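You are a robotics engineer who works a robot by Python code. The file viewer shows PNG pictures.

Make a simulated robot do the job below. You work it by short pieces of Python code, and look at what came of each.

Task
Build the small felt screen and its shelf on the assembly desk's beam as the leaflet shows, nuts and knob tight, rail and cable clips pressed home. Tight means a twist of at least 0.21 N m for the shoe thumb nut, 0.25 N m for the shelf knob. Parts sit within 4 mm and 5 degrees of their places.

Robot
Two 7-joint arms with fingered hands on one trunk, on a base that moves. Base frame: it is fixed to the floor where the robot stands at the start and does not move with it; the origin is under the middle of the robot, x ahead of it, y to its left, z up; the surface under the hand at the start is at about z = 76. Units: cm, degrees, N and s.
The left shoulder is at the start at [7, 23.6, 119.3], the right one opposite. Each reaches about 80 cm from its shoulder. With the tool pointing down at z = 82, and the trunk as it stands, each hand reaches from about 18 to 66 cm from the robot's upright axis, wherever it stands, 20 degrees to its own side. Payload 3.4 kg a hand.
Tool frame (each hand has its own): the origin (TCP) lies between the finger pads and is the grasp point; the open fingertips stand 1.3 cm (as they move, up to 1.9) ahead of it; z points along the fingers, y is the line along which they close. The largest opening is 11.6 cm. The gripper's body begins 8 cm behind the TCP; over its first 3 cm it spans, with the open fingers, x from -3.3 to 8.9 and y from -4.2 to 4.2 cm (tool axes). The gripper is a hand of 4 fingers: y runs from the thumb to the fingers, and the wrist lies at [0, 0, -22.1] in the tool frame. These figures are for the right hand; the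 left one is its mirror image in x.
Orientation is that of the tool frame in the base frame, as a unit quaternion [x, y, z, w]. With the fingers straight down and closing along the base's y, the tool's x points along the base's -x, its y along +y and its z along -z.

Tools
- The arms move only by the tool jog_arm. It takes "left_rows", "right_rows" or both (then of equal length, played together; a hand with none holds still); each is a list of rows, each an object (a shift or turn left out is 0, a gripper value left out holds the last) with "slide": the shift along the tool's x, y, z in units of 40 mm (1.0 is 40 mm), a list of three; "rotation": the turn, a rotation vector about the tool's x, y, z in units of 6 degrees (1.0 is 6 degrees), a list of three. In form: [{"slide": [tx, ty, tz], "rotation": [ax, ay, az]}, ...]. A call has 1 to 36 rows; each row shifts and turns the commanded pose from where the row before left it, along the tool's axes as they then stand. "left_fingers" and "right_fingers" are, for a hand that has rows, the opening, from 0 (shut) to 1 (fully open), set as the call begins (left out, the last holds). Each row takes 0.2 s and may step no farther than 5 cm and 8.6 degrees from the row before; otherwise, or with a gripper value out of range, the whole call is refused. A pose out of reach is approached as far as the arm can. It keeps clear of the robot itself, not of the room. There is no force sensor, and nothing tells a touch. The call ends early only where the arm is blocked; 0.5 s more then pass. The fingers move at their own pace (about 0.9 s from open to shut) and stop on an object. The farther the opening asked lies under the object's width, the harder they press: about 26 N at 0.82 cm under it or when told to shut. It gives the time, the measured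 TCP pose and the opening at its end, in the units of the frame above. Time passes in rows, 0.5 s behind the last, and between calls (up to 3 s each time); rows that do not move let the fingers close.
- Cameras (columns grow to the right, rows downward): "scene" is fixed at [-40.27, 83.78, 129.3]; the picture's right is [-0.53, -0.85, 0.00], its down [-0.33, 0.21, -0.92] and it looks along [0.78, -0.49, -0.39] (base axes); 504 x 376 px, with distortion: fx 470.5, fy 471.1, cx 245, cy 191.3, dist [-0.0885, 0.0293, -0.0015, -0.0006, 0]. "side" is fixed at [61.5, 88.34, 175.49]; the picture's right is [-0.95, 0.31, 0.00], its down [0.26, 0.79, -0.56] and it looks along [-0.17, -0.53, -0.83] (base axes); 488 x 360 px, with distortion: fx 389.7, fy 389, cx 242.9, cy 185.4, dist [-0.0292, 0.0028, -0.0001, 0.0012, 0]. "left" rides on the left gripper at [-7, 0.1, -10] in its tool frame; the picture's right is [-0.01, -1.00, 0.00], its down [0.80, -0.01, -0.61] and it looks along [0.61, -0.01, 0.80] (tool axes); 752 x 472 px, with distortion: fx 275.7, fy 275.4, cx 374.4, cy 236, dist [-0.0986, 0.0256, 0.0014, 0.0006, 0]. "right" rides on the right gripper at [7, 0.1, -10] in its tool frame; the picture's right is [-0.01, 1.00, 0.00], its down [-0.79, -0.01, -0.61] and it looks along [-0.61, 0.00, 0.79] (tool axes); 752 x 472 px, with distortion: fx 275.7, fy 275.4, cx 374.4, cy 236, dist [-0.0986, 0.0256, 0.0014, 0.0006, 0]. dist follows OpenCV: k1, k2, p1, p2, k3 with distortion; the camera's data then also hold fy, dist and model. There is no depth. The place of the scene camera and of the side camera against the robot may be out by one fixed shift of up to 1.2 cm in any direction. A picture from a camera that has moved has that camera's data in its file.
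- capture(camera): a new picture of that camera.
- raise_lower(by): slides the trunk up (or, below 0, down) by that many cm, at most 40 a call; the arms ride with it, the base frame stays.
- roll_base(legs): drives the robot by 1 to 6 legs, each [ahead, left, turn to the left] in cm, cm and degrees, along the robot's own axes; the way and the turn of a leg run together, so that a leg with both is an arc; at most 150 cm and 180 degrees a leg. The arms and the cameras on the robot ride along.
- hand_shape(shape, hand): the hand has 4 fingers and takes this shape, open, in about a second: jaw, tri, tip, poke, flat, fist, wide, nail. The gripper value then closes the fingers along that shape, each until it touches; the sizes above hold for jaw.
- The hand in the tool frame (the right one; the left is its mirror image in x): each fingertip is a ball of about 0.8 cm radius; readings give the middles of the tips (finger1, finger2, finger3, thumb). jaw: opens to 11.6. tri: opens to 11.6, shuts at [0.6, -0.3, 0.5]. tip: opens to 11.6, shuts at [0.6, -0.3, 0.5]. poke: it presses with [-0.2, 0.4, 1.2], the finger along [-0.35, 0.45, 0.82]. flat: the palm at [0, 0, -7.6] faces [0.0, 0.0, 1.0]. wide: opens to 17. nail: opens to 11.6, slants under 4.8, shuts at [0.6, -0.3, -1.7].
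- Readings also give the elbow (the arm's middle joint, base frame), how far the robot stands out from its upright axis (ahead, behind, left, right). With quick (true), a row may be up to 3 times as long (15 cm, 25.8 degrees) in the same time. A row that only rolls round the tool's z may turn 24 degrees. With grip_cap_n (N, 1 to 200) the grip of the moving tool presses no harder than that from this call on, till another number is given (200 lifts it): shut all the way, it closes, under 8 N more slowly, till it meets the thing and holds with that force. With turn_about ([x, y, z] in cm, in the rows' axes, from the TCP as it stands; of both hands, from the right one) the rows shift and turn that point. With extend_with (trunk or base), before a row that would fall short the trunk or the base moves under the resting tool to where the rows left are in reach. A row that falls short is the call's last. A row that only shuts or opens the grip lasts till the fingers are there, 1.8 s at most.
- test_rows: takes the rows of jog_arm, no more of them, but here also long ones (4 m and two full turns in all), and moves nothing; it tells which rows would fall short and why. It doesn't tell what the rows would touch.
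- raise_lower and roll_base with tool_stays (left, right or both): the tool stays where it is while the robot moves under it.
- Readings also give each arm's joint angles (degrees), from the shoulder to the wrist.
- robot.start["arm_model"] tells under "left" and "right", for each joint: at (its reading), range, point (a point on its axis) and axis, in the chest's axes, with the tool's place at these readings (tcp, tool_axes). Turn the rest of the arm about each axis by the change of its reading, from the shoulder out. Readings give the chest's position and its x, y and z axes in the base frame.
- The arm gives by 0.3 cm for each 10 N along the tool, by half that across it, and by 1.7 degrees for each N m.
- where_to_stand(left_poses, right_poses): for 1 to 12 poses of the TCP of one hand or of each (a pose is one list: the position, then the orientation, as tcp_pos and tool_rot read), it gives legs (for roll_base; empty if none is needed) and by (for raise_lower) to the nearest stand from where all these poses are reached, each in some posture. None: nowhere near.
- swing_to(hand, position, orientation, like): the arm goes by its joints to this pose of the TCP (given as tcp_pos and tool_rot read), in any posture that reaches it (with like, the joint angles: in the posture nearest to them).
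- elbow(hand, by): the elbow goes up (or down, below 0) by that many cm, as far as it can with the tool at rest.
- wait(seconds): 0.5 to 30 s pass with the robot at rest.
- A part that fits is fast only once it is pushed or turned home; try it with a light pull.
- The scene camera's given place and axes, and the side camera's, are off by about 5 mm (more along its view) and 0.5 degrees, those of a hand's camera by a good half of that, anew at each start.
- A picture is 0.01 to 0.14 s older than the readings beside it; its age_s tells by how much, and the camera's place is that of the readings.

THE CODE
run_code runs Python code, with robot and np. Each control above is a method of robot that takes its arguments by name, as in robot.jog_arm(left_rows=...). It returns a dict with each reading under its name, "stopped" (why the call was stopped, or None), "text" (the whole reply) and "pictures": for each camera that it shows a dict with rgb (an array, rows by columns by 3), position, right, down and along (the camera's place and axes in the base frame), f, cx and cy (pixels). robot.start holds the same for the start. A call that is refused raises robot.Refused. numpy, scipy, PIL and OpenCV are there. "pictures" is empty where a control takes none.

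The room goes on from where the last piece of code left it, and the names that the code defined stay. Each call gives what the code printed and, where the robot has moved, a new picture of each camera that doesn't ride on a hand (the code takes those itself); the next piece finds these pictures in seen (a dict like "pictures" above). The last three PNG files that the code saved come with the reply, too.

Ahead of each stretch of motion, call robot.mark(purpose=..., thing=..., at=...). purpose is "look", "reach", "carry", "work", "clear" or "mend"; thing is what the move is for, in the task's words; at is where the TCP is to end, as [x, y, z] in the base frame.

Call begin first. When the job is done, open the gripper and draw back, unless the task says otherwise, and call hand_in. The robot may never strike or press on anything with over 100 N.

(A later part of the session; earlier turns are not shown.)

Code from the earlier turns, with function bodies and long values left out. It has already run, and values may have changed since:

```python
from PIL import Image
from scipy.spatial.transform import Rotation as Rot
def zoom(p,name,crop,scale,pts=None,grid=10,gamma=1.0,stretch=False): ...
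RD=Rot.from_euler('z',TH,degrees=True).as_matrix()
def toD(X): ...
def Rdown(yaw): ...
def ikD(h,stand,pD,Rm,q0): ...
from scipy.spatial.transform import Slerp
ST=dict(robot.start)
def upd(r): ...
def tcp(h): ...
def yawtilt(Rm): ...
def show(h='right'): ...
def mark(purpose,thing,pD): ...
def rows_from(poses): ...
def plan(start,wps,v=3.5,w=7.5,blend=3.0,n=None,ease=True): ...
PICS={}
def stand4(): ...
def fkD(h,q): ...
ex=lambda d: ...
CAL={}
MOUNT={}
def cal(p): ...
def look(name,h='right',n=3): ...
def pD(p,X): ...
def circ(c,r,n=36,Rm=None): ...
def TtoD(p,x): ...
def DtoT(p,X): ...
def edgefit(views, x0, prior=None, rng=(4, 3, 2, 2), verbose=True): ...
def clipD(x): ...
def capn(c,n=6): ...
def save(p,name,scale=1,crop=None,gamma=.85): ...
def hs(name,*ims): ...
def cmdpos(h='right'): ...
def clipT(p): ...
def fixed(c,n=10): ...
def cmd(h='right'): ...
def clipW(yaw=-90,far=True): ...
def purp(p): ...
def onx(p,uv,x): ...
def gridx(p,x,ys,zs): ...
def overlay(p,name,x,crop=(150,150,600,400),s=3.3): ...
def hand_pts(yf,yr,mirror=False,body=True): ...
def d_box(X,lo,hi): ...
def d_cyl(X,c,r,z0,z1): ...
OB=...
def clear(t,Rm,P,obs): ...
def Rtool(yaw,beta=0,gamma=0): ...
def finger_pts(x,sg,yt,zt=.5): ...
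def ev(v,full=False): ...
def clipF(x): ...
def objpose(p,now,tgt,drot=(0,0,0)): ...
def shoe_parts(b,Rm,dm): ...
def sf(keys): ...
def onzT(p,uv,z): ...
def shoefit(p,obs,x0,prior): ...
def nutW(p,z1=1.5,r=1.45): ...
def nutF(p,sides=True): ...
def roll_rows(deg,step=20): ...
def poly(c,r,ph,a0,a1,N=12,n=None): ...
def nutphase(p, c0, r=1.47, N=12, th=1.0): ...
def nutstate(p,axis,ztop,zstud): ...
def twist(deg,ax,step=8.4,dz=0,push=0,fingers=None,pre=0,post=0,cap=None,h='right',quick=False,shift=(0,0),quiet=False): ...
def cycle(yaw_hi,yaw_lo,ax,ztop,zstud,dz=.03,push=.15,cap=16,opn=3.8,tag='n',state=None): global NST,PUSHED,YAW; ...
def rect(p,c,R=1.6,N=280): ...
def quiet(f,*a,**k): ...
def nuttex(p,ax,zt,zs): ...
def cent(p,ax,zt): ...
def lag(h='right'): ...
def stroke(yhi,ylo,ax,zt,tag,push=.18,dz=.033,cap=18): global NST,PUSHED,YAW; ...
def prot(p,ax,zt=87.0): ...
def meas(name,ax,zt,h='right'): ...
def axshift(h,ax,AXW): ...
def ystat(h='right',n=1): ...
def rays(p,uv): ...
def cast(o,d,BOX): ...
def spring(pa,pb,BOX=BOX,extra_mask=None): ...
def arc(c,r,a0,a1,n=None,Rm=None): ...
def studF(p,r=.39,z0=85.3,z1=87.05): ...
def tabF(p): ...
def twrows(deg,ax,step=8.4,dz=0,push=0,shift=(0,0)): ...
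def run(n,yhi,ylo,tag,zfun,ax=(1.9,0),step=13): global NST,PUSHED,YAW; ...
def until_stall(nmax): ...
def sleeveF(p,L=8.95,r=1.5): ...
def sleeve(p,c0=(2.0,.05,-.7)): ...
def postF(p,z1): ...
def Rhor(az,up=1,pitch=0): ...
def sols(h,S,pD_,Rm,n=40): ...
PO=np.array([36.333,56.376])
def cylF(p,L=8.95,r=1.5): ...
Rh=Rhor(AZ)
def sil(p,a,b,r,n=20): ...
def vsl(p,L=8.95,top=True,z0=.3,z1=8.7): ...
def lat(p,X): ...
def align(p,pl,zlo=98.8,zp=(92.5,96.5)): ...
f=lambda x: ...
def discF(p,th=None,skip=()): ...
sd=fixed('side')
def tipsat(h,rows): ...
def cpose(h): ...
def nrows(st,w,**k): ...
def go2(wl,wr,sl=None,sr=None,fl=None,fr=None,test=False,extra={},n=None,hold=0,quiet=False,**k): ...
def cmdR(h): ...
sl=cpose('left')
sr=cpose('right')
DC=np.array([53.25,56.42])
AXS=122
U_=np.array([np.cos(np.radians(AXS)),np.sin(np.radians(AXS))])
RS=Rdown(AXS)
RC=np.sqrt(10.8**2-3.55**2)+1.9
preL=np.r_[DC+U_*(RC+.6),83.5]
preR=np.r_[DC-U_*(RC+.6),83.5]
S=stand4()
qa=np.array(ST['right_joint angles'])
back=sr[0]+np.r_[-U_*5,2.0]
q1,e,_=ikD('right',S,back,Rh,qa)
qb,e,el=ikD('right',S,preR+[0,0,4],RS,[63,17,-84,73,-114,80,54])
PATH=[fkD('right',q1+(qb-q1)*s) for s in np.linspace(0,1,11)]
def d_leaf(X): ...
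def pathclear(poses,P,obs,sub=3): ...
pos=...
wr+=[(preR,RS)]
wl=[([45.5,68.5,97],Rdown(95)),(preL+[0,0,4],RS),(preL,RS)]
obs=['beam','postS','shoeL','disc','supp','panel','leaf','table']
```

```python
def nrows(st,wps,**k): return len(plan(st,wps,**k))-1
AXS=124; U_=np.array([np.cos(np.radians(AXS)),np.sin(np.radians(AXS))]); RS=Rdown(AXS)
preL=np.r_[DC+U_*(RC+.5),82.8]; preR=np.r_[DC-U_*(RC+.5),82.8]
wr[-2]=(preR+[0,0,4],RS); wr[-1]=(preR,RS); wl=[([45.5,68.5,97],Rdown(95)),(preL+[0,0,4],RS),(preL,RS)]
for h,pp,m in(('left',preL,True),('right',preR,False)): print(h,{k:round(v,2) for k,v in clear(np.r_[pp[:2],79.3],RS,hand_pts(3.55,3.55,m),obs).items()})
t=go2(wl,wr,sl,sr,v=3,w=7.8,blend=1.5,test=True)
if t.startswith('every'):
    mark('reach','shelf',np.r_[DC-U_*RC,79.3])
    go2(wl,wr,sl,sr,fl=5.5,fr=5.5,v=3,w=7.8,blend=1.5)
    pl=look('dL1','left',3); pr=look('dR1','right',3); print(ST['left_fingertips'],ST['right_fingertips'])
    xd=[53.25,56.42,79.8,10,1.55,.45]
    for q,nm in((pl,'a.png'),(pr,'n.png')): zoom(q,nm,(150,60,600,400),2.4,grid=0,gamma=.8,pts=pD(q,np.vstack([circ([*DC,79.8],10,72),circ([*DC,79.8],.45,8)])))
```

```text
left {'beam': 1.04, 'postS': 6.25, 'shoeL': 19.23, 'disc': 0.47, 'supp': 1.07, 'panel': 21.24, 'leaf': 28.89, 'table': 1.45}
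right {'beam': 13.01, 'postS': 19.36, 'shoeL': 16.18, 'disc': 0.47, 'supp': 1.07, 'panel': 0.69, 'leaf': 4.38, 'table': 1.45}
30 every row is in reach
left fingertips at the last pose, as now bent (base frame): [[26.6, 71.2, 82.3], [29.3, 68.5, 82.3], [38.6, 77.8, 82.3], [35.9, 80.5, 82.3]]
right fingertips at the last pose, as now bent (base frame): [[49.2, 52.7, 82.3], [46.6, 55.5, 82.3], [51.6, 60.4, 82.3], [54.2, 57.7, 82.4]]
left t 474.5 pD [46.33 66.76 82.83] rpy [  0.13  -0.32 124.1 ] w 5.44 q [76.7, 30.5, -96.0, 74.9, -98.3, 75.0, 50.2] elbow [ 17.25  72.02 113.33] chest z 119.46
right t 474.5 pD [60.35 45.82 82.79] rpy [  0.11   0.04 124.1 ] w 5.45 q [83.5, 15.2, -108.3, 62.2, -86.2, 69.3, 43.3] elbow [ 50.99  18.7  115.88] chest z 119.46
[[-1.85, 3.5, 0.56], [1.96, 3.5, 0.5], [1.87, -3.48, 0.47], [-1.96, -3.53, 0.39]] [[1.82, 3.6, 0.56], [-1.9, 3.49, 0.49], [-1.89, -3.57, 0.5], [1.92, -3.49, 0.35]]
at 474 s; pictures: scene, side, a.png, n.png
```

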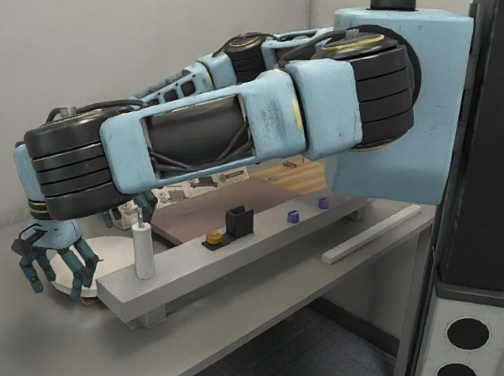

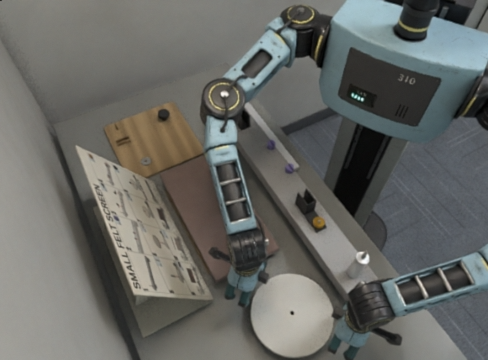

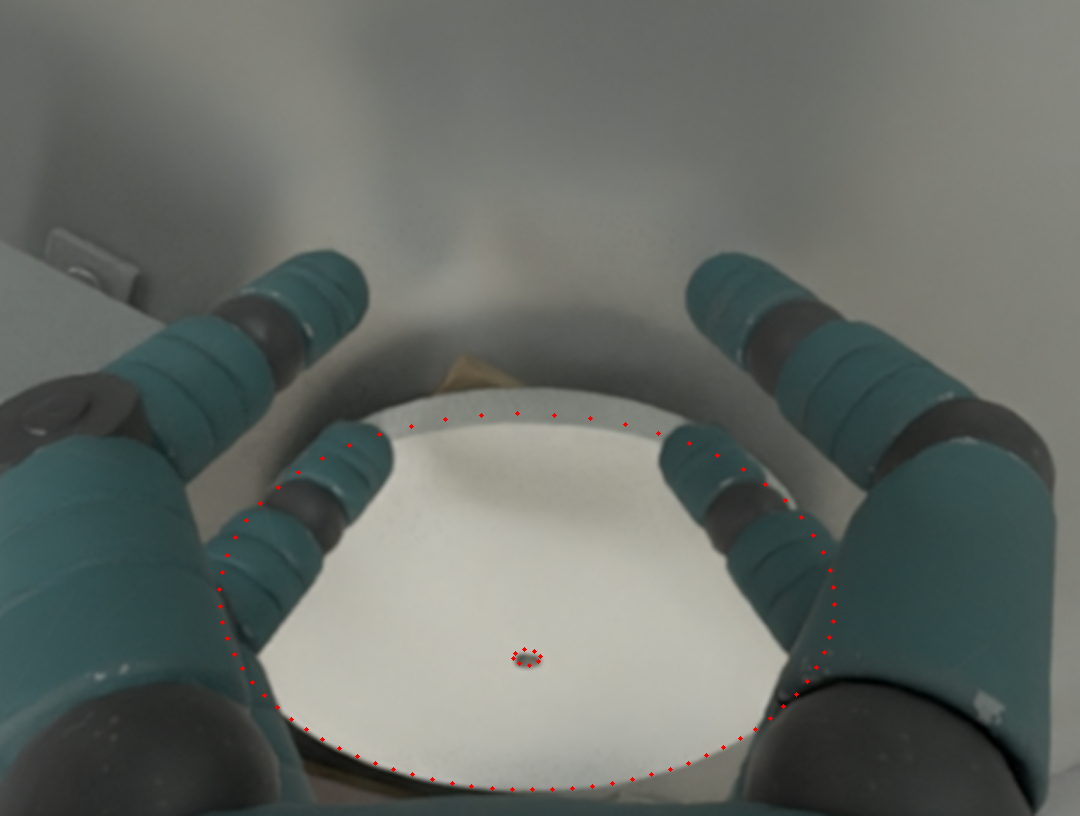

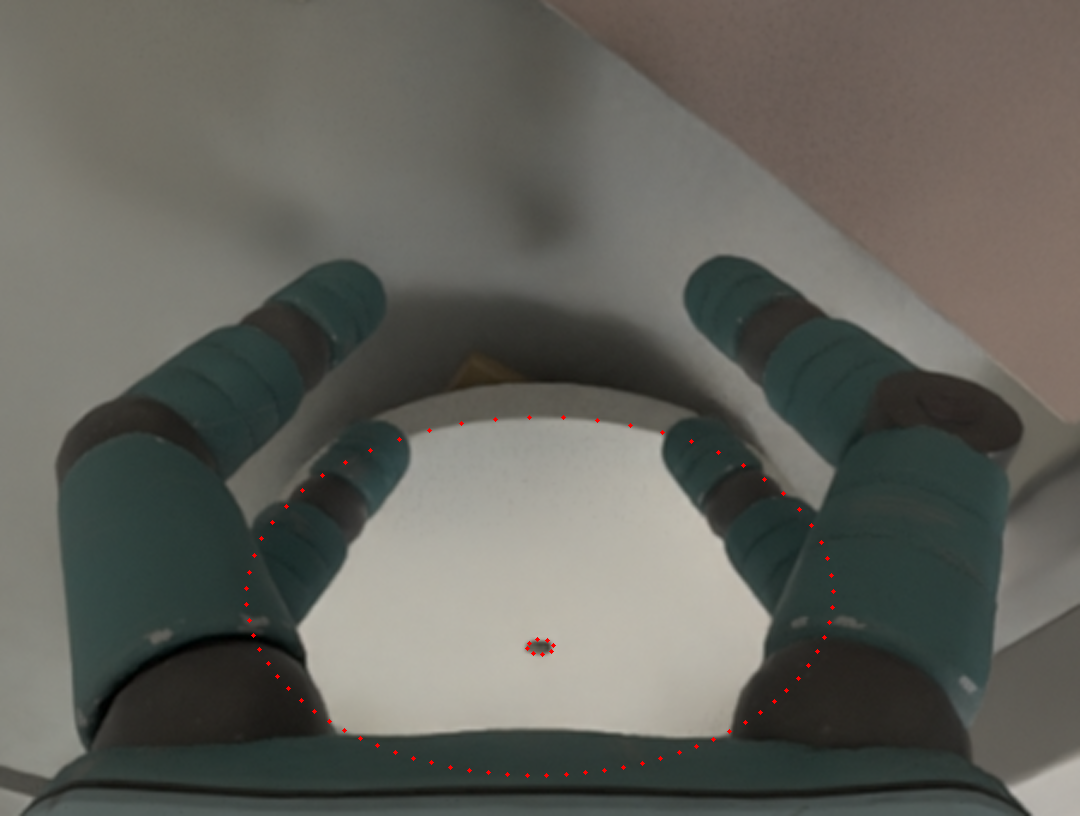

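```python
def ballarc(p,c,r,a0,a1,n=12):
    # silhouette points of a ball, angles in the picture (0 = right, 90 = up)
    o=toD(np.array(p['position'])); w=(o-c); d=np.linalg.norm(w); w/=d; rt=toD(np.array(p['right'])); e1=rt-w*(rt@w); e1/=np.linalg.norm(e1); e2=np.cross(w,e1)
    a=np.radians(np.linspace(a0,a1,n)); return c+w*r*r/d+r*np.sqrt(1-r*r/d/d)*(np.outer(np.cos(a),e1)+np.outer(np.sin(a),e2))
def tiparcs(p,r=.8,nom=None):
    out=[]
    for tp in p['tips']:
        tp=np.array([np.sign(tp[0])*1.9,tp[1] if nom is None else np.sign(tp[1])*nom,.47]); c=TtoD(p,tp)[0]; left=pD(p,c)[0][0]<374
        out.append(ballarc(p,c,r,-30,80) if left else ballarc(p,c,r,100,210))
    return out
def warp(p,x,Ls):
    t,Rm=p['tool']; Rd=RD.T@Rm; dR=ex(x[3:6]); return [t+((((L-t)@Rd)-x[:3])@dR)@Rd.T for L in Ls]
xr_=edgefit([(pr,lambda x:tiparcs(pr,x[0],x[1]))],[.8,3.53],rng=(4,3,2))
L1=CAL['L1']; L3=CAL['L3']
def model_dL1(x): return warp(pl,x,[arc([*DC,79.8],10,AXS-17,AXS+17,16),arc([*DC,78.22],10,AXS-17,AXS+17,16),arc([*DC,79.8],10,AXS+130,AXS+230,24),arc([*DC,79.8],.44,0,330,12)]+tiparcs(pl,xr_[0],3.5+xr_[1]-3.53))
def model_L1(x): return warp(L1,x,[arc([*DC,79.8],10,130,400,50),arc([*DC,79.8],.44,0,330,8),np.linspace([40.7,48,84.9],[40.7,62.5,84.9],14),np.linspace([32,50,84.9],[32,62.5,84.9],14)]+sil(L1,[*PO,86],[*PO,96.5],.385,16))
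xm=edgefit([(pl,model_dL1),(L1,model_L1)],np.zeros(6),prior=[.4,.4,.5,.6,.6,.6],rng=(10,7,5,3,2,2))
hs('n.png',zoom(pl,None,(230,140,520,400),3,grid=0,gamma=.8,pts=pD(pl,np.vstack(model_dL1(xm)))),zoom(L1,None,(340,0,600,260),3,grid=0,gamma=.8,pts=pD(L1,np.vstack(model_L1(xm)))))
zoom(pr,'a.png',(230,140,520,400),3,grid=0,gamma=.8,pts=pD(pr,np.vstack(tiparcs(pr,*xr_))));print(MOUNT['left'][0],MOUNT['right'][0])
```

```text
fit [0.842, 3.59] sd [0.022, 0.027] med px 0.66
fit [-0.214, 0.128, 0.142, 0.312, 0.455, -0.202] sd [0.01, 0.009, 0.011, 0.022, 0.023, 0.045] med px 0.24
[-6.65 -0.32 -9.72] [  7.35   0.14 -10.44]
at 474 s; pictures: n.png, a.png
```

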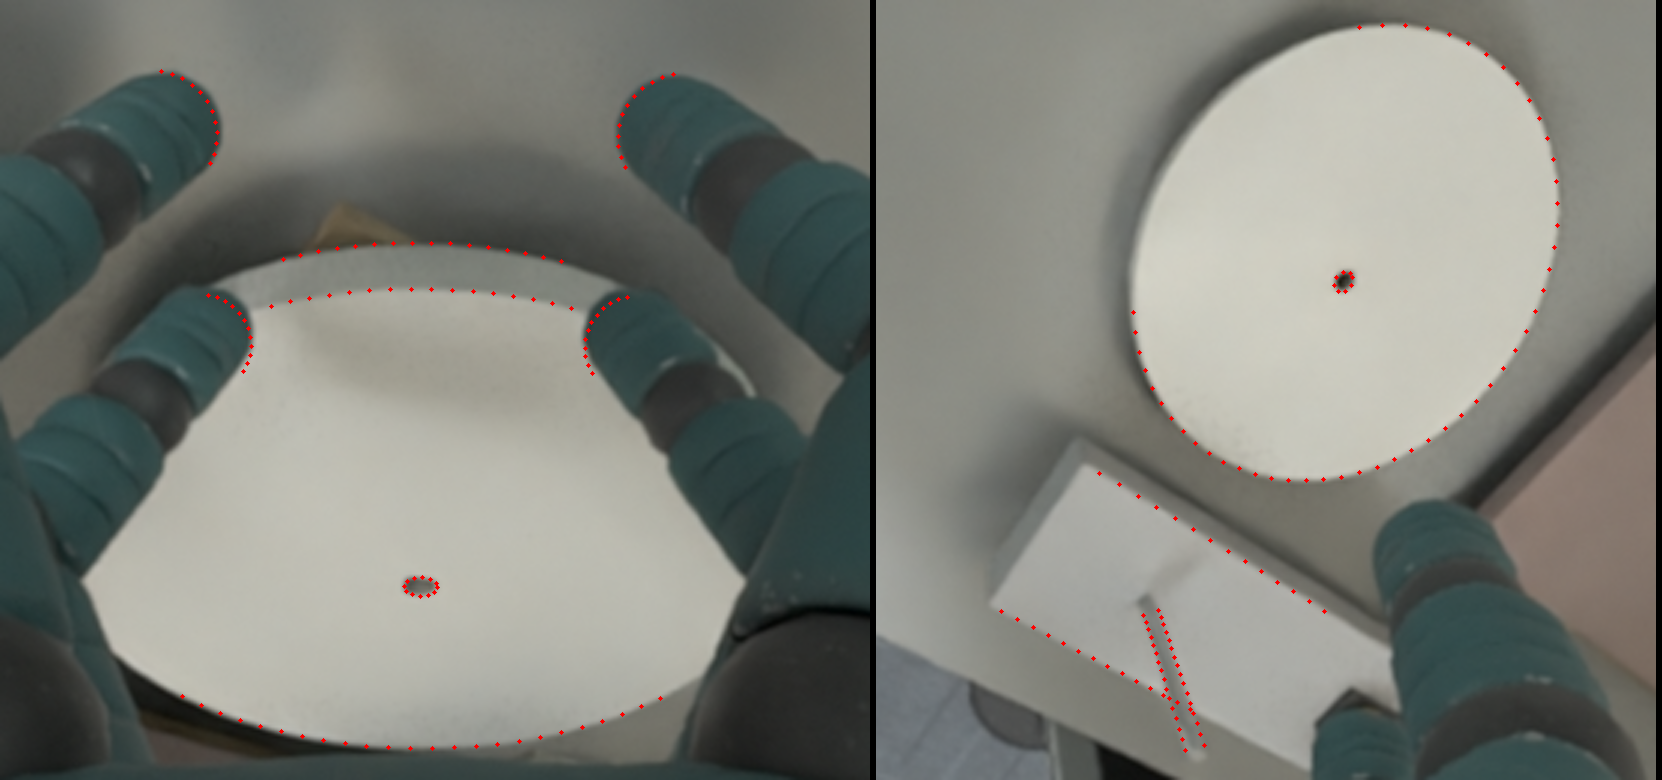

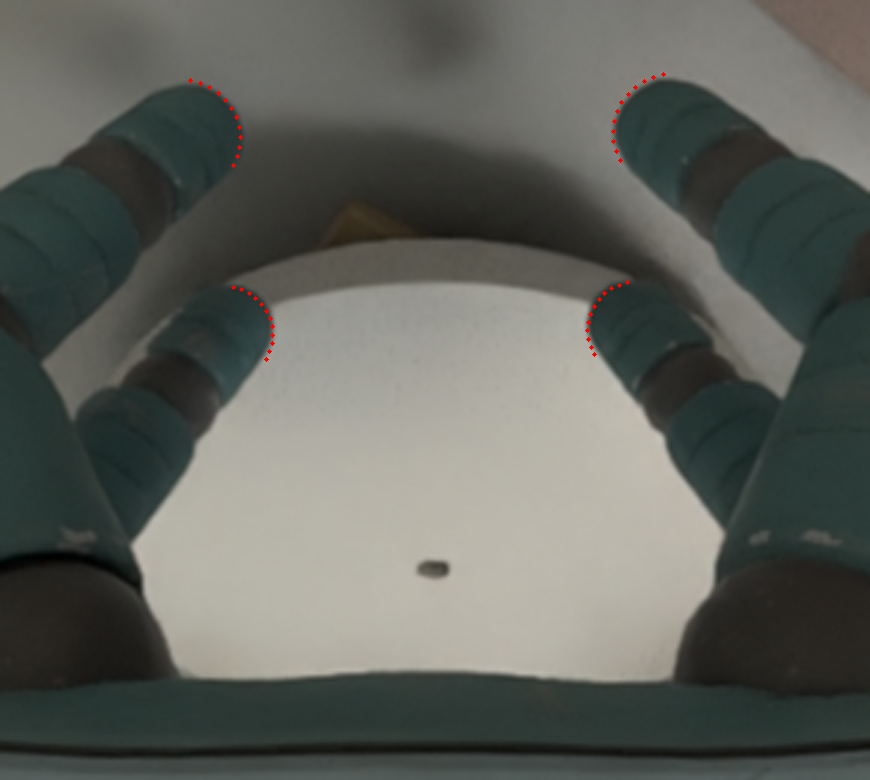

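```python
m=MOUNT['left']; MOUNT['left']=type(m)((xm[:3]+ex(xm[3:6])@m[0],ex(xm[3:6])@m[1])) if isinstance(m,tuple) else [xm[:3]+ex(xm[3:6])@m[0],ex(xm[3:6])@m[1]]
for k in('L1','L2','L3','dL1'): CAL[k]=cal(PICS[k])
print(pD(CAL['dL1'],[[*DC,79.8]]),pD(pl,warp(pl,xm,[np.array([[*DC,79.8]])])[0]))
def defl2():
    o=[]
    for h in('left','right'):
        d=tcp(h)[0]-cmd(h); o.append(d); print(h,'pos',tcp(h)[0],'defl along axis %.2f across %.2f z %.2f'%(d[:2]@U_,d[:2]@[-U_[1],U_[0]],d[2]),ST[h+'_fingertips'])
    return o
sl=cpose('left'); sr=cpose('right'); defl2()
go2([(np.r_[DC+U_*(RC+.5),79.3],RS)],[(np.r_[DC-U_*(RC+.45),79.3],RS)],sl,sr,v=1.2,quiet=True); defl2()
mark('work','shelf',np.r_[DC-U_*(RC-.7),79.3])
go2([(np.r_[DC+U_*(RC-.75),79.3],RS)],[(np.r_[DC-U_*(RC-.75),79.3],RS)],v=.4,quiet=True); defl2()
pl=look('dL2','left',3); pr=look('dR2','right',3)
hs('n.png',*[zoom(q,None,(220,140,530,400),2.8,grid=0,gamma=.8,pts=pD(q,np.vstack([circ([*DC,79.8],10,72),circ([*DC,79.8],.45,8)]))) for q in(pl,pr)])
```

```text
[[369.97 335.25]] [[369.97 335.25]]
left pos [46.33 66.76 82.83] defl along axis -0.19 across -0.02 z 0.02 [[-1.85, 3.5, 0.56], [1.96, 3.5, 0.5], [1.87, -3.48, 0.47], [-1.96, -3.53, 0.39]]
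right pos [60.35 45.82 82.79] defl along axis -0.15 across -0.00 z -0.01 [[1.82, 3.6, 0.56], [-1.9, 3.49, 0.49], [-1.89, -3.57, 0.5], [1.92, -3.49, 0.35]]
left pos [46.16 66.87 79.3 ] defl along axis 0.02 across 0.03 z -0.01 [[-1.85, 3.5, 0.56], [1.96, 3.5, 0.5], [1.87, -3.48, 0.47], [-1.96, -3.53, 0.39]]
right pos [60.41 46.08 79.14] defl along axis -0.03 across -0.13 z -0.16 [[1.82, 3.6, 0.56], [-1.9, 3.49, 0.49], [-1.89, -3.57, 0.5], [1.92, -3.49, 0.35]]
left pos [46.67 66.03 79.29] defl along axis 0.32 across 0.10 z -0.02 [[-1.85, 3.5, 0.56], [1.96, 3.5, 0.5], [1.87, -3.48, 0.47], [-1.96, -3.53, 0.39]]
right pos [59.75 46.95 79.25] defl along axis -0.08 across -0.08 z -0.07 [[1.82, 3.6, 0.56], [-1.95, 3.57, 0.6], [-1.88, -3.59, 0.45], [1.92, -3.49, 0.35]]
at 478 s; pictures: scene, side, n.png
```

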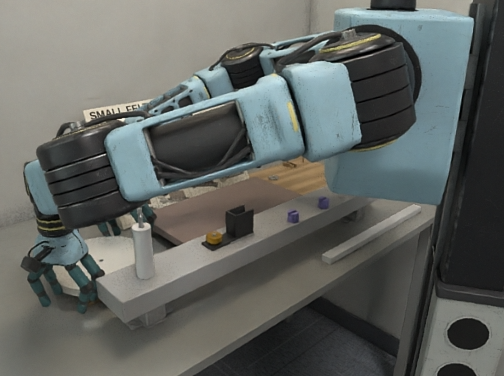

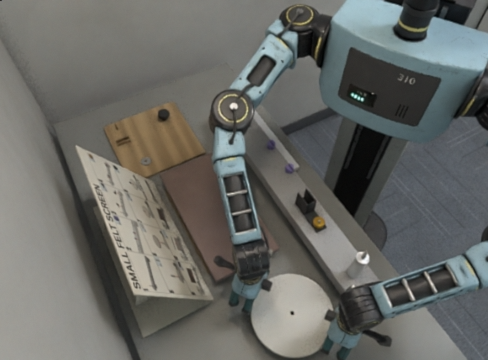

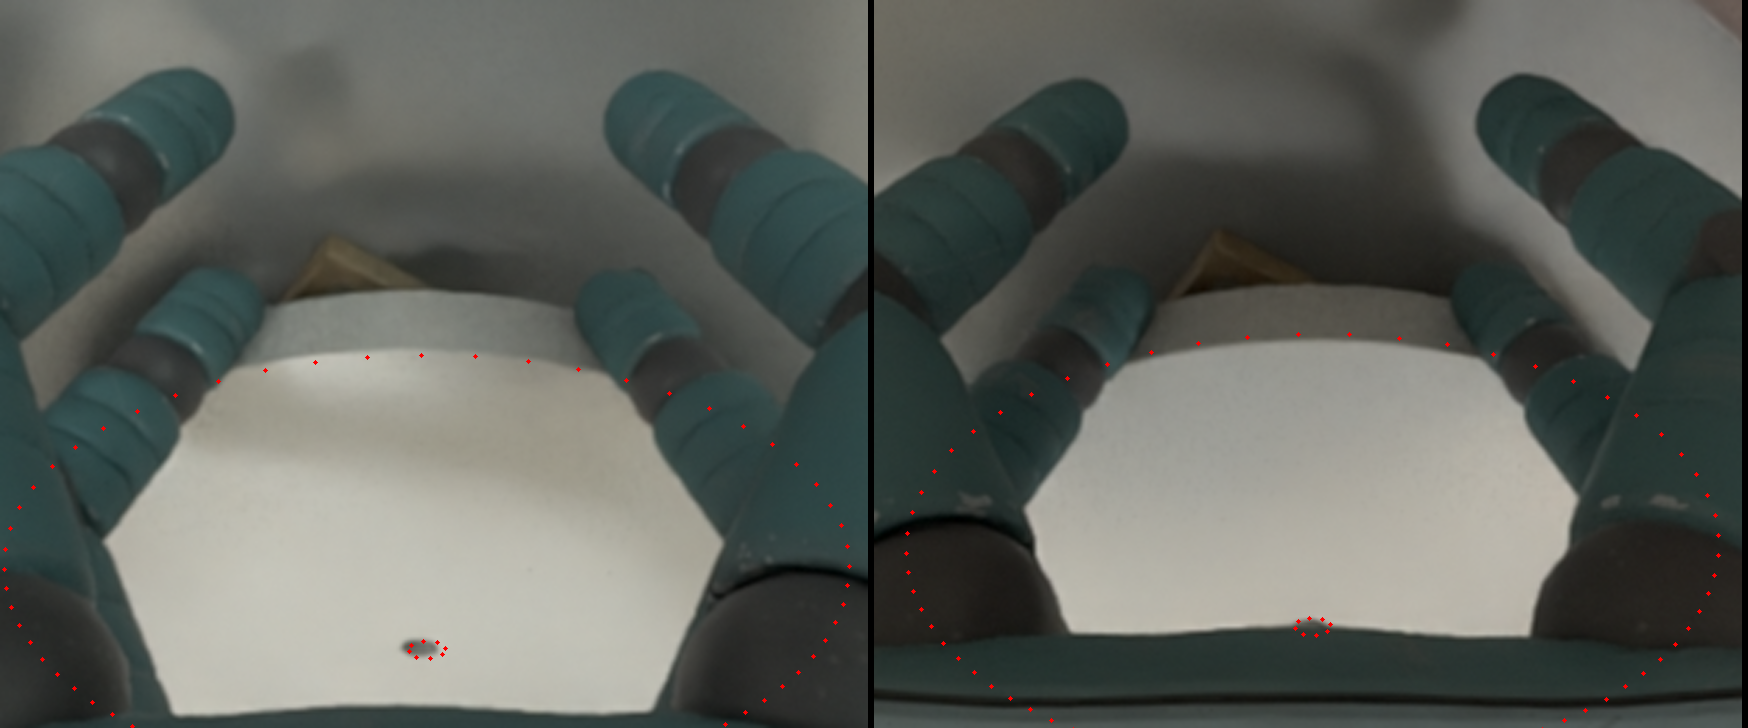

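```python
def disc_in(pl,pr,x0):
    def mk_(p,az):
        def f(x):
            c=np.array(x[:3]); Rm=ex([x[3],x[4],0]); out=[arc(c,10,az-13,az+13,16,Rm=Rm),arc(c+Rm@[0,0,-1.58],10,az-12,az+12,16,Rm=Rm)]
            if p['hand']=='left': out+=[arc(c,.44,0,330,12,Rm=Rm)]
            return out
        return f
    res=[]
    x=edgefit([(pl,mk_(pl,AXS)),(pr,mk_(pr,AXS+180))],np.r_[x0,0,0],prior=[1,1,1,3,3],rng=(6,4,2,2)); print('disc centre in left',DtoT(pl,x[:3]),'in right',DtoT(pr,x[:3]))
    hs('n.png',*[zoom(q,None,(220,140,530,400),2.8,grid=0,gamma=.8,pts=pD(q,np.vstack(mk_(q,az)(x)))) for q,az in((pl,AXS),(pr,AXS+180))]); return x
x0=disc_in(pl,pr,[*DC,79.8])
PRE=1.05
go2([(np.r_[DC+U_*(RC-PRE),79.3],RS)],[(np.r_[DC-U_*(RC-PRE),79.3],RS)],v=.4,quiet=True); defl2()
mark('carry','shelf',np.r_[PO-U_*(RC-PRE),95.0])
sl=cpose('left'); sr=cpose('right')
go2([(sl[0]+[0,0,2.5],sl[1])],[(sr[0]+[0,0,2.5],sr[1])],sl,sr,v=1.0,quiet=True); defl2()
pl=look('dL3','left',3); pr=look('dR3','right',3); x1=disc_in(pl,pr,x0[:3]+[0,0,2.4])
```

```text
fit [53.028, 56.432, 79.839, -0.454, 0.853] sd [0.018, 0.02, 0.006, 0.181, 0.295] med px 0.25
disc centre in left [11.6  -0.02 -0.53] in right [-11.67   0.28  -0.65]
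left pos [46.71 65.99 79.28] defl along axis 0.52 across 0.03 z -0.04 [[-1.85, 3.5, 0.56], [1.9, 3.5, 0.49], [1.9, -3.62, 0.53], [-1.96, -3.53, 0.39]]
right pos [59.8  46.91 79.24] defl along axis -0.53 across -0.15 z -0.09 [[1.82, 3.6, 0.56], [-1.94, 3.56, 0.44], [-1.94, -3.5, 0.56], [1.92, -3.49, 0.35]]
left pos [46.79 66.12 81.55] defl along axis 0.59 across -0.12 z -0.27 [[-1.85, 3.5, 0.56], [1.9, 3.5, 0.49], [1.9, -3.62, 0.53], [-1.96, -3.53, 0.39]]
right pos [59.7  46.92 81.55] defl along axis -0.47 across -0.04 z -0.26 [[1.82, 3.6, 0.56], [-1.89, 3.66, 0.5], [-1.91, -3.56, 0.53], [1.92, -3.49, 0.35]]
fit [53.185, 56.558, 81.998, -0.591, 0.038] sd [0.016, 0.016, 0.004, 0.16, 0.207] med px 0.12
disc centre in left [11.64 -0.01 -0.5 ] in right [-11.66   0.05  -0.54]
at 480 s; pictures: scene, side, n.png
```

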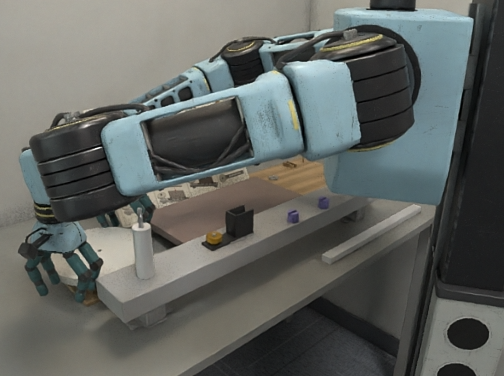

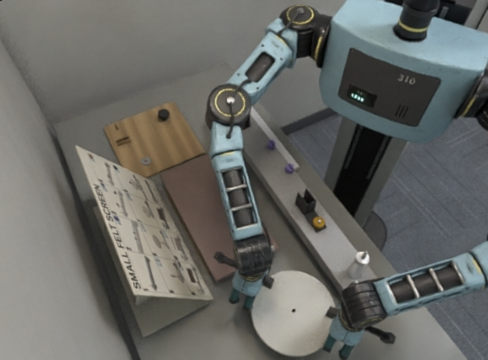

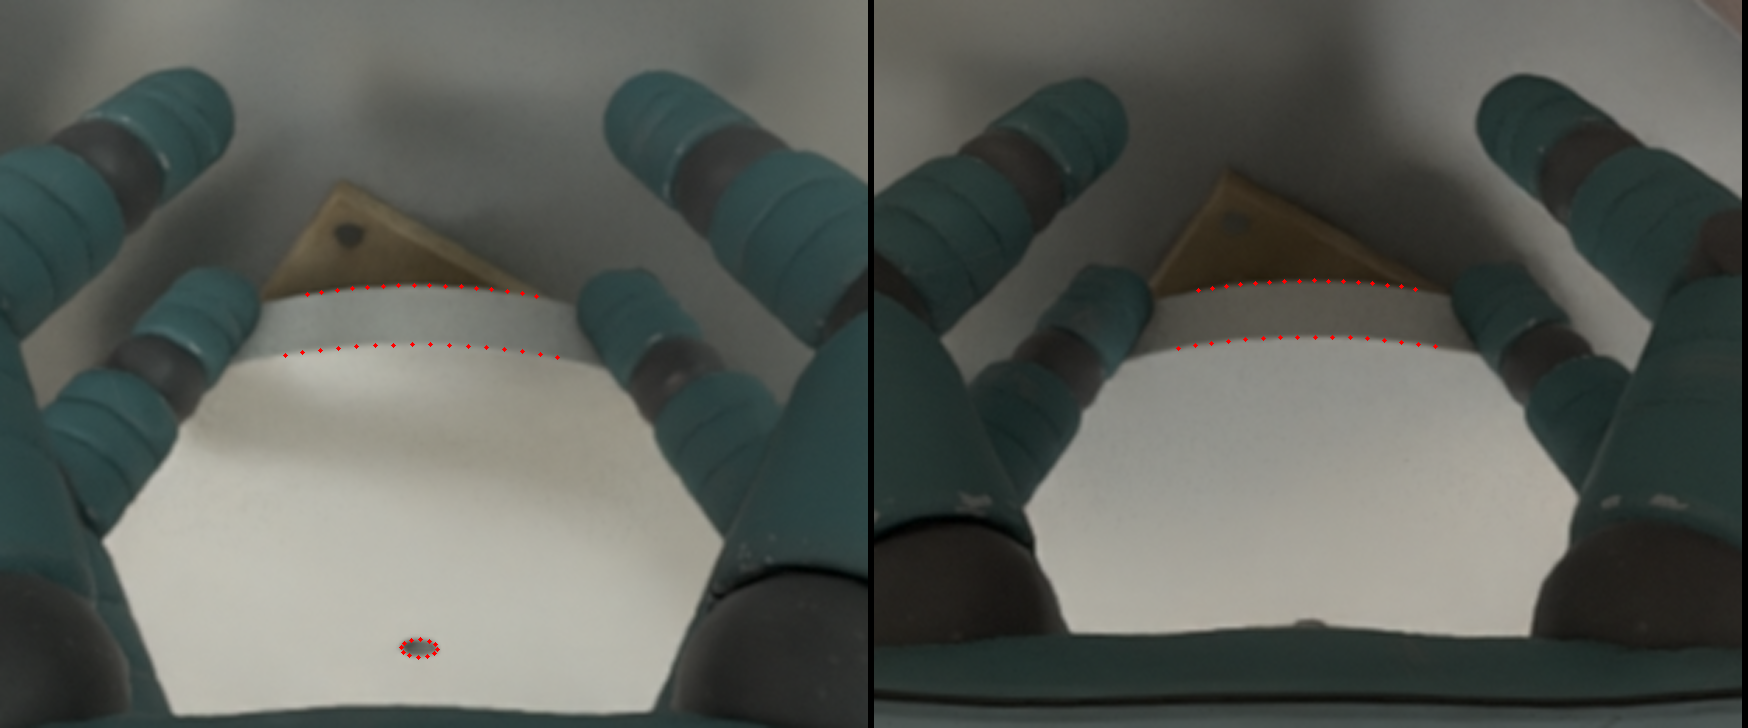

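```python
sl=cpose('left'); sr=cpose('right')
D1=np.array([-.8,0,10.5]); D2=np.array([-3.5,0,17.9]); D3=np.r_[PO-x1[:2],17.9]
t=go2([(sl[0]+d,sl[1]) for d in(np.array([0,0,5.]),D1,D2,D3)],[(sr[0]+d,sr[1]) for d in(np.array([0,0,5.]),D1,D2,D3)],sl,sr,v=2,test=True)
SL0,SR0=sl,sr
if t.startswith('every'):
    go2([(sl[0]+d,sl[1]) for d in(np.array([0,0,5.]),D1)],[(sr[0]+d,sr[1]) for d in(np.array([0,0,5.]),D1)],sl,sr,v=2,quiet=True); defl2()
    pl=look('dL4','left',2); pr=look('dR4','right',2); x2=disc_in(pl,pr,x1[:3]+D1)
```

```text
18 every row is in reach
left fingertips at the last pose, as now bent (base frame): [[13.4, 68.8, 99.2], [16.0, 66.1, 99.2], [21.1, 71.2, 99.2], [18.3, 73.8, 99.3]]
right fingertips at the last pose, as now bent (base frame): [[31.6, 50.5, 99.2], [28.9, 53.2, 99.2], [34.0, 58.3, 99.2], [36.6, 55.5, 99.3]]
left pos [46.11 66.13 92.28] defl along axis 0.53 across -0.22 z -0.04 [[-1.85, 3.5, 0.56], [1.9, 3.5, 0.49], [1.9, -3.62, 0.53], [-1.96, -3.53, 0.39]]
right pos [59.16 46.98 92.03] defl along axis -0.58 across -0.26 z -0.28 [[1.82, 3.6, 0.56], [-1.89, 3.66, 0.5], [-1.91, -3.56, 0.53], [1.92, -3.49, 0.35]]
fit [52.424, 56.563, 92.578, 0.071, 0.292] sd [0.017, 0.018, 0.005, 0.181, 0.22] med px 0.22
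disc centre in left [11.64  0.02 -0.39] in right [-11.66   0.11  -0.62]
at 482 s; pictures: scene, side, n.png
```

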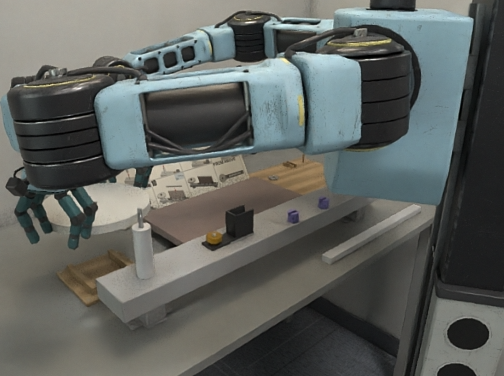

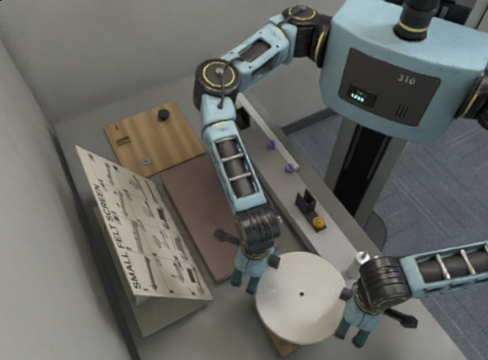

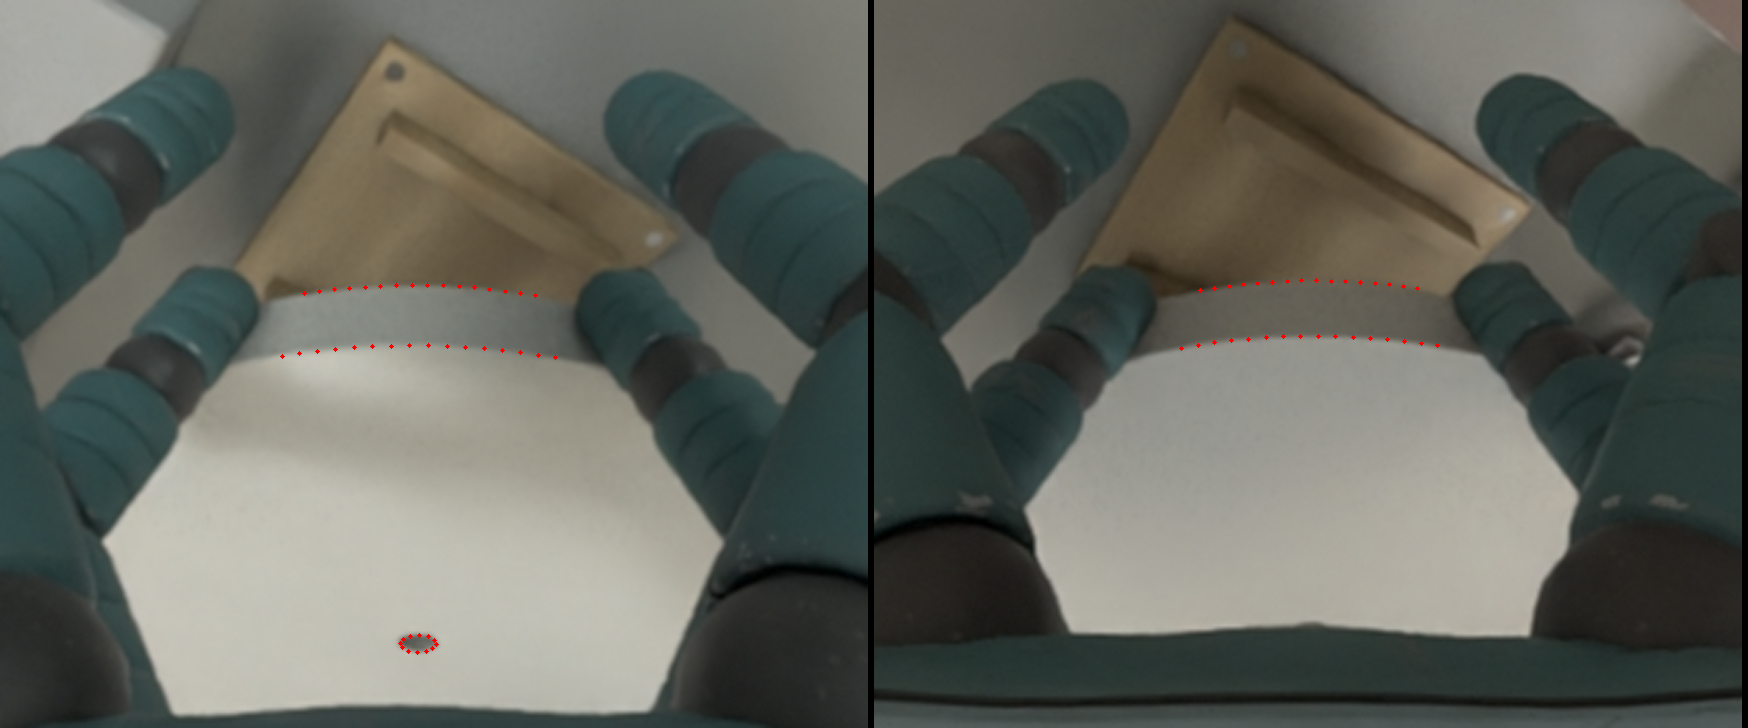

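```python
sdA=fixed('side'); scA=fixed('scene')
ps=edgefit([(sd,lambda x:[arc([x[0],x[1],93.9],1.5,0,350,36)]+sil(sd,[x[0],x[1],94.5],[x[0],x[1],97],.39,8))],PO,rng=(3,2,1.5))
ps2=edgefit([(sdA,lambda x:[arc([x[0],x[1],93.9],1.5,0,350,36)]+sil(sdA,[x[0],x[1],86],[x[0],x[1],93],1.5,14)[:1])],PO,rng=(3,2,1.5))
pc=edgefit([(scA,lambda x:[arc([x[0],x[1],93.9],1.5,0,350,36)]+sil(scA,[x[0],x[1],85.5],[x[0],x[1],93],1.5,24))],PO,rng=(3,2,1.5))
sl=cpose('left'); sr=cpose('right')
E2=np.array([-2.7,0,7.3]); E3=np.r_[PO-x2[:2],7.2]
go2([(sl[0]+d,sl[1]) for d in(E2,E3)],[(sr[0]+d,sr[1]) for d in(E2,E3)],sl,sr,v=1.8,blend=2.5,quiet=True); defl2()
pl=look('dL5','left',4); pr=look('dR5','right',4); x3=disc_in(pl,pr,x2[:3]+E3)
sdB=fixed('side'); scB=fixed('scene')
hs('a.png',zoom(sdB,None,(310,170,440,300),6,grid=0,gamma=.8,pts=pD(sdB,np.vstack([circ(x3[:3],10,36),circ(x3[:3],.45,6)]))),zoom(scB,None,(75,165,205,295),6,grid=0,gamma=.8,pts=pD(scB,np.vstack([circ(x3[:3],10,36),circ(x3[:3],.45,6)]))))
Image.fromarray(np.clip(np.hstack([pl['rgb'],pr['rgb']]),0,255).astype(np.uint8)).save('b.png')
```

```text
fit [36.247, 56.39] sd [0.026, 0.019] med px 0.12
fit [36.207, 56.352] sd [0.03, 0.035] med px 0.28
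fit [36.094, 56.41] sd [0.028, 0.018] med px 0.13
left pos [30.01 66.04 99.33] defl along axis 0.62 across -0.21 z -0.18 [[-1.85, 3.5, 0.56], [1.92, 3.72, 0.4], [1.93, -3.63, 0.37], [-1.96, -3.53, 0.39]]
right pos [42.94 46.8  99.36] defl along axis -0.49 across -0.12 z -0.15 [[1.82, 3.6, 0.56], [-1.89, 3.66, 0.5], [-1.91, -3.56, 0.53], [1.92, -3.49, 0.35]]
fit [36.212, 56.414, 99.762, 0.101, 0.404] sd [0.016, 0.018, 0.005, 0.202, 0.286] med px 0.25
disc centre in left [11.52  0.05 -0.46] in right [-11.71   0.19  -0.54]
at 486 s; pictures: scene, side, n.png, a.png, b.png
```

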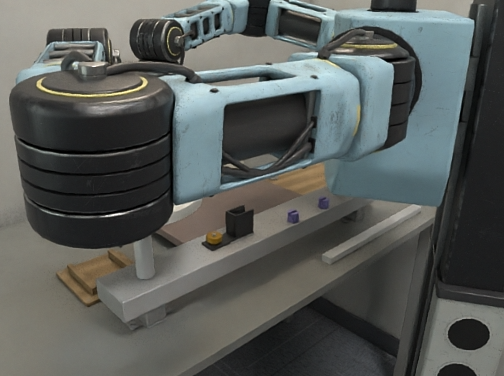

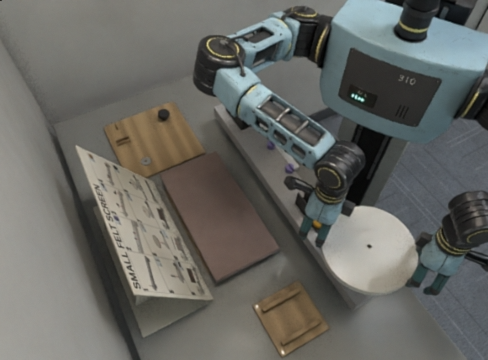

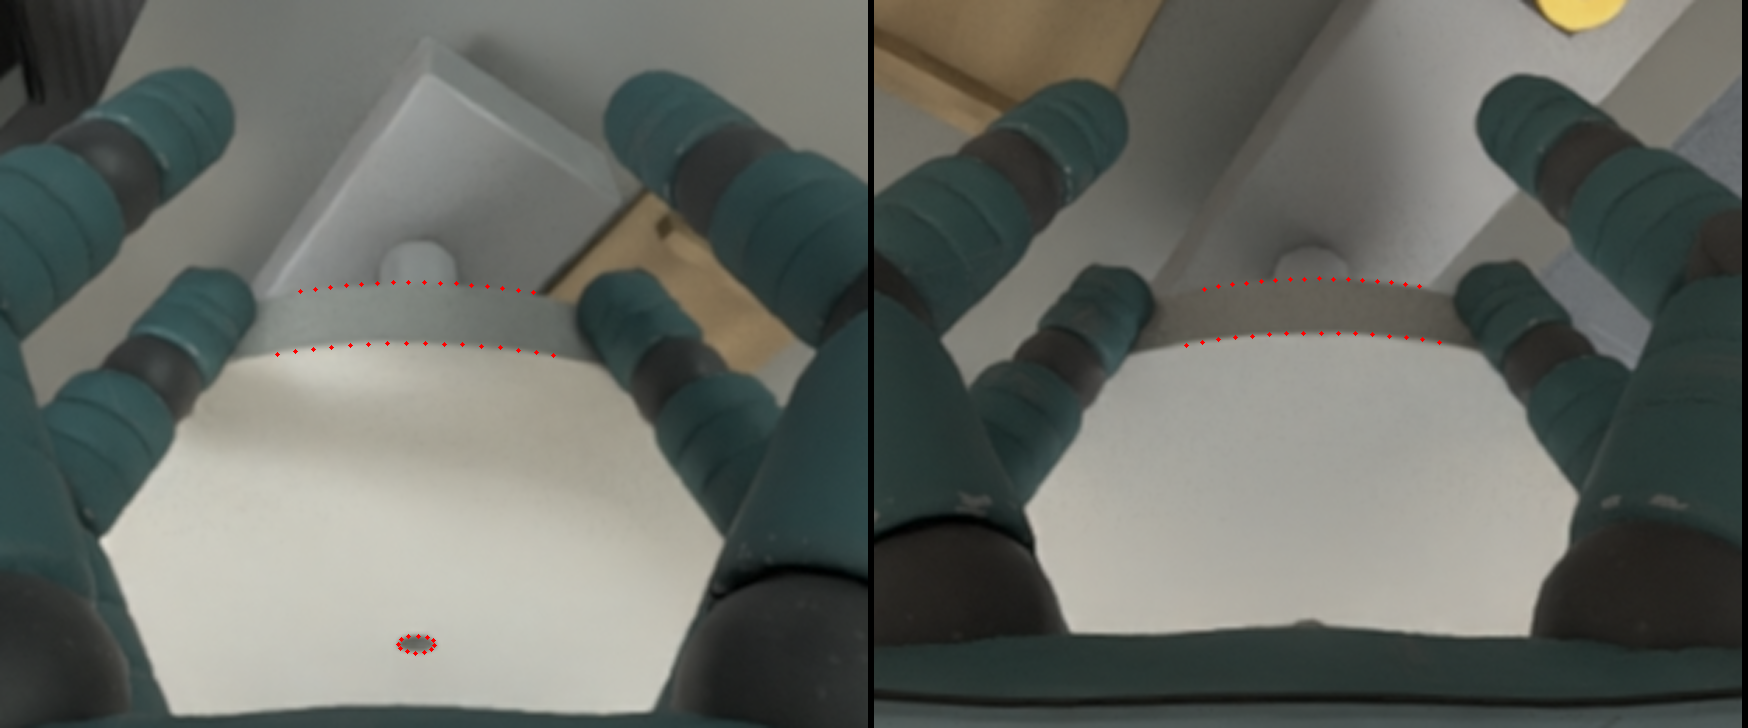

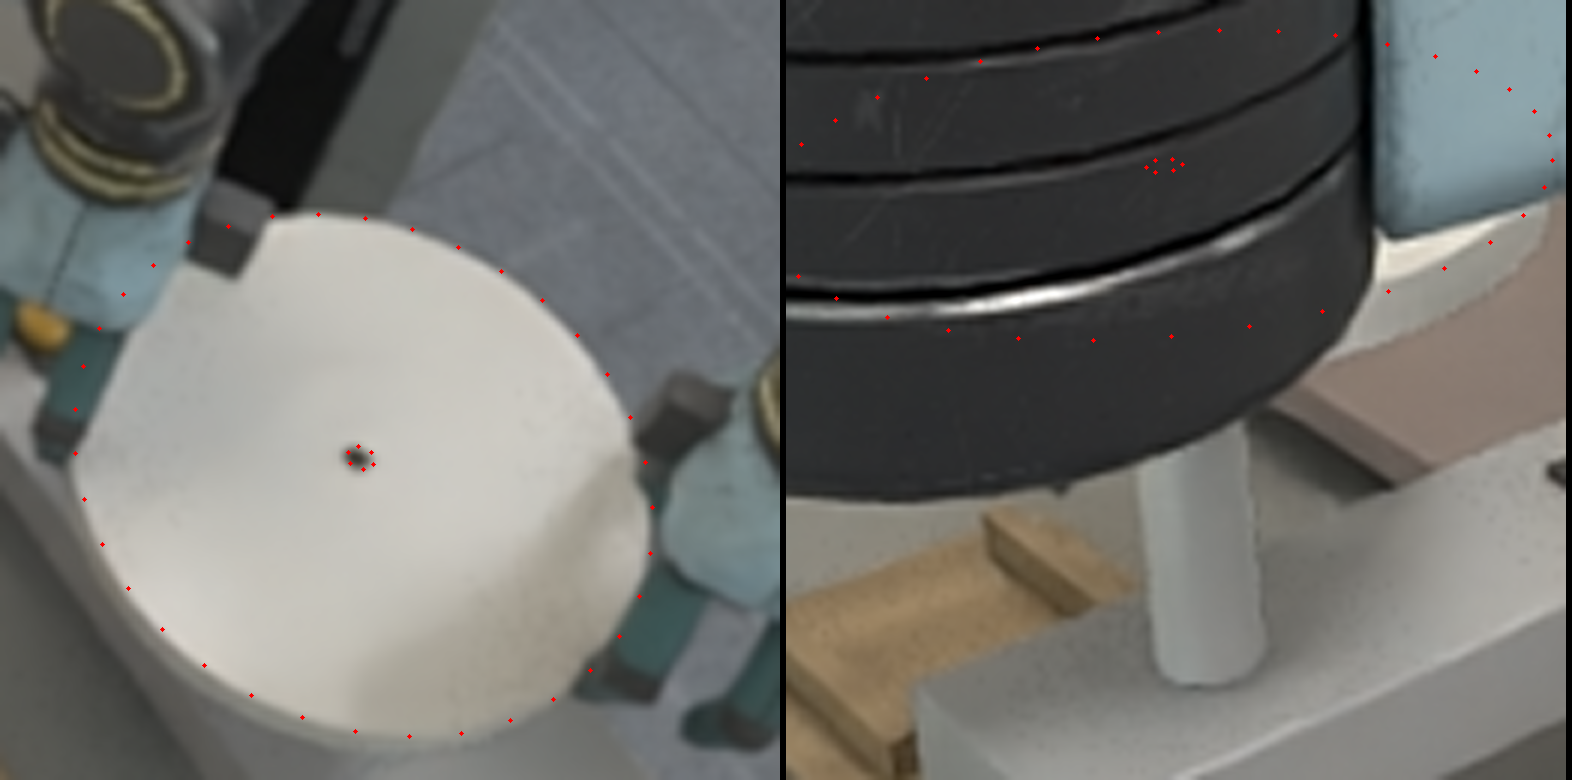

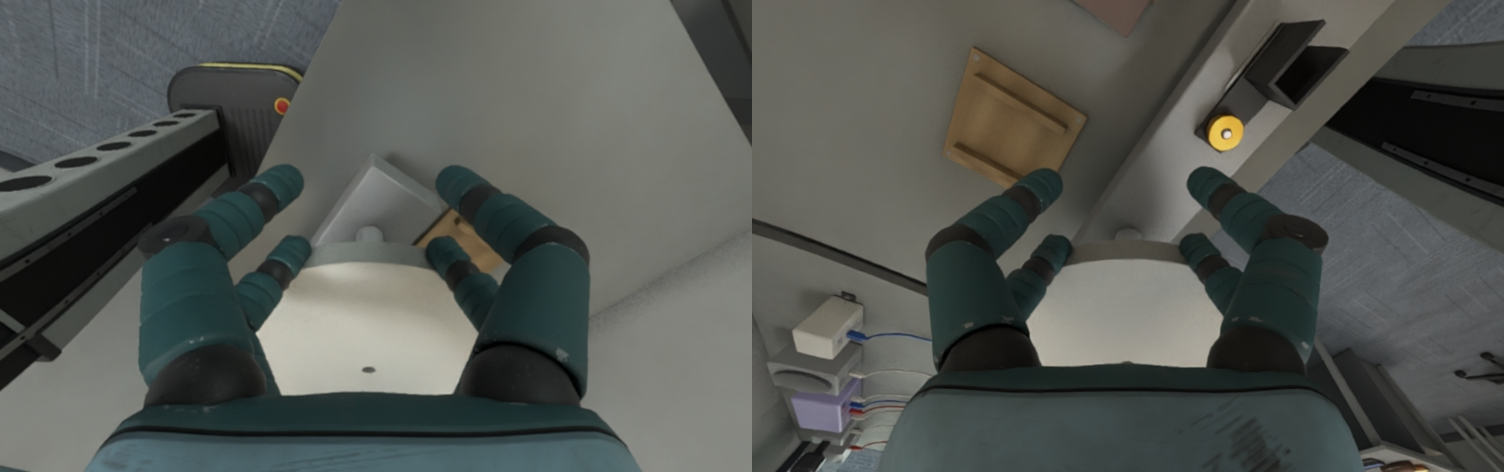

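```python
def relmeas(pl,pr,x3):
    out=[]
    for q,az in((pl,AXS),(pr,AXS+180)):
        s=edgefit([(q,lambda x:[arc([x[0],x[1],84.93],1.5,az-75,az+75,24)])],PO,rng=(4,3,2,1.5),verbose=False)
        def f(x):
            c=np.r_[x[:2],x3[2]]; return [arc(c,10,az-13,az+13,16),arc(c-[0,0,1.58],10,az-12,az+12,16)]+([arc(c,.44,0,330,24)] if q['hand']=='left' else [arc(c,.44,az-50,az+50,8)])
        d=edgefit([(q,f)],x3[:2],rng=(3,2,1.5),verbose=False); out.append(d-s); print(q['hand'],'sleeve',s,'disc',d,'disc-sleeve along %.2f across %.2f'%((d-s)@U_,(d-s)@[-U_[1],U_[0]]))
    return out
o=relmeas(pl,pr,x3)
ds=edgefit([(sdB,lambda x:[arc([x[0],x[1],x3[2]],10,120,250,40),arc([x[0],x[1],x3[2]],10,-10,80,30)])],x3[:2],rng=(3,2,1.5))
hh=edgefit([(sdB,lambda x:[arc([x[0],x[1],x3[2]],.44,0,330,16)])],x3[:2],rng=(2,1.5,1.5))
print('side: rim-post',ds-(ps+ps2)/2,'hole-post',hh-(ps+ps2)/2,'mean hands',np.mean(o,0))
```

```text
left sleeve [36.05 56.44] disc [36.22 56.38] disc-sleeve along -0.15 across -0.11
right sleeve [36.2 56.4] disc [36.4 56.5] disc-sleeve along -0.03 across -0.22
fit [36.374, 56.366] sd [0.016, 0.023] med px 0.12
fit [36.348, 56.366] sd [0.036, 0.033] med px 0.13
side: rim-post [ 0.15 -0.01] hole-post [ 0.12 -0.01] mean hands [0.19 0.02]
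at 486 s; pictures: none, as the robot has not moved
```

```python
def mv2(ds,v=.6,blend=.3):
    sl=cpose('left'); sr=cpose('right'); ds=[np.array(d,float) for d in ds]
    return go2([(sl[0]+d,sl[1]) for d in ds],[(sr[0]+d,sr[1]) for d in ds],sl,sr,v=v,blend=blend,quiet=True)
mv2([[-.15,0,-.45],[-.15,0,-1.75]],v=.45); defl2()
pl=look('dL6','left',3); pr=look('dR6','right',3); x4=disc_in(pl,pr,x3[:3]+[-.15,0,-1.7]); o=relmeas(pl,pr,x4)
sdB=fixed('side'); zoom(sdB,'a.png',(345,225,395,275),10,grid=0,gamma=.8);
```

```text
left pos [29.83 66.01 97.72] defl along axis 0.61 across -0.22 z -0.07 [[-1.85, 3.5, 0.56], [1.96, 3.57, 0.45], [1.93, -3.63, 0.37], [-1.96, -3.53, 0.39]]
right pos [42.64 46.79 97.57] defl along axis -0.43 across -0.03 z -0.24 [[1.82, 3.6, 0.56], [-1.89, 3.66, 0.5], [-1.91, -3.56, 0.53], [1.92, -3.49, 0.35]]
fit [36.058, 56.493, 98.184, -0.056, 0.8] sd [0.017, 0.019, 0.006, 0.219, 0.311] med px 0.25
disc centre in left [11.51 -0.02 -0.46] in right [-11.64   0.17  -0.67]
left sleeve [36.13 56.48] disc [36.08 56.45] disc-sleeve along -0.00 across 0.06
right sleeve [36.28 56.56] disc [36.25 56.56] disc-sleeve along 0.02 across 0.02
at 487 s; pictures: scene, side, n.png, a.png
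```

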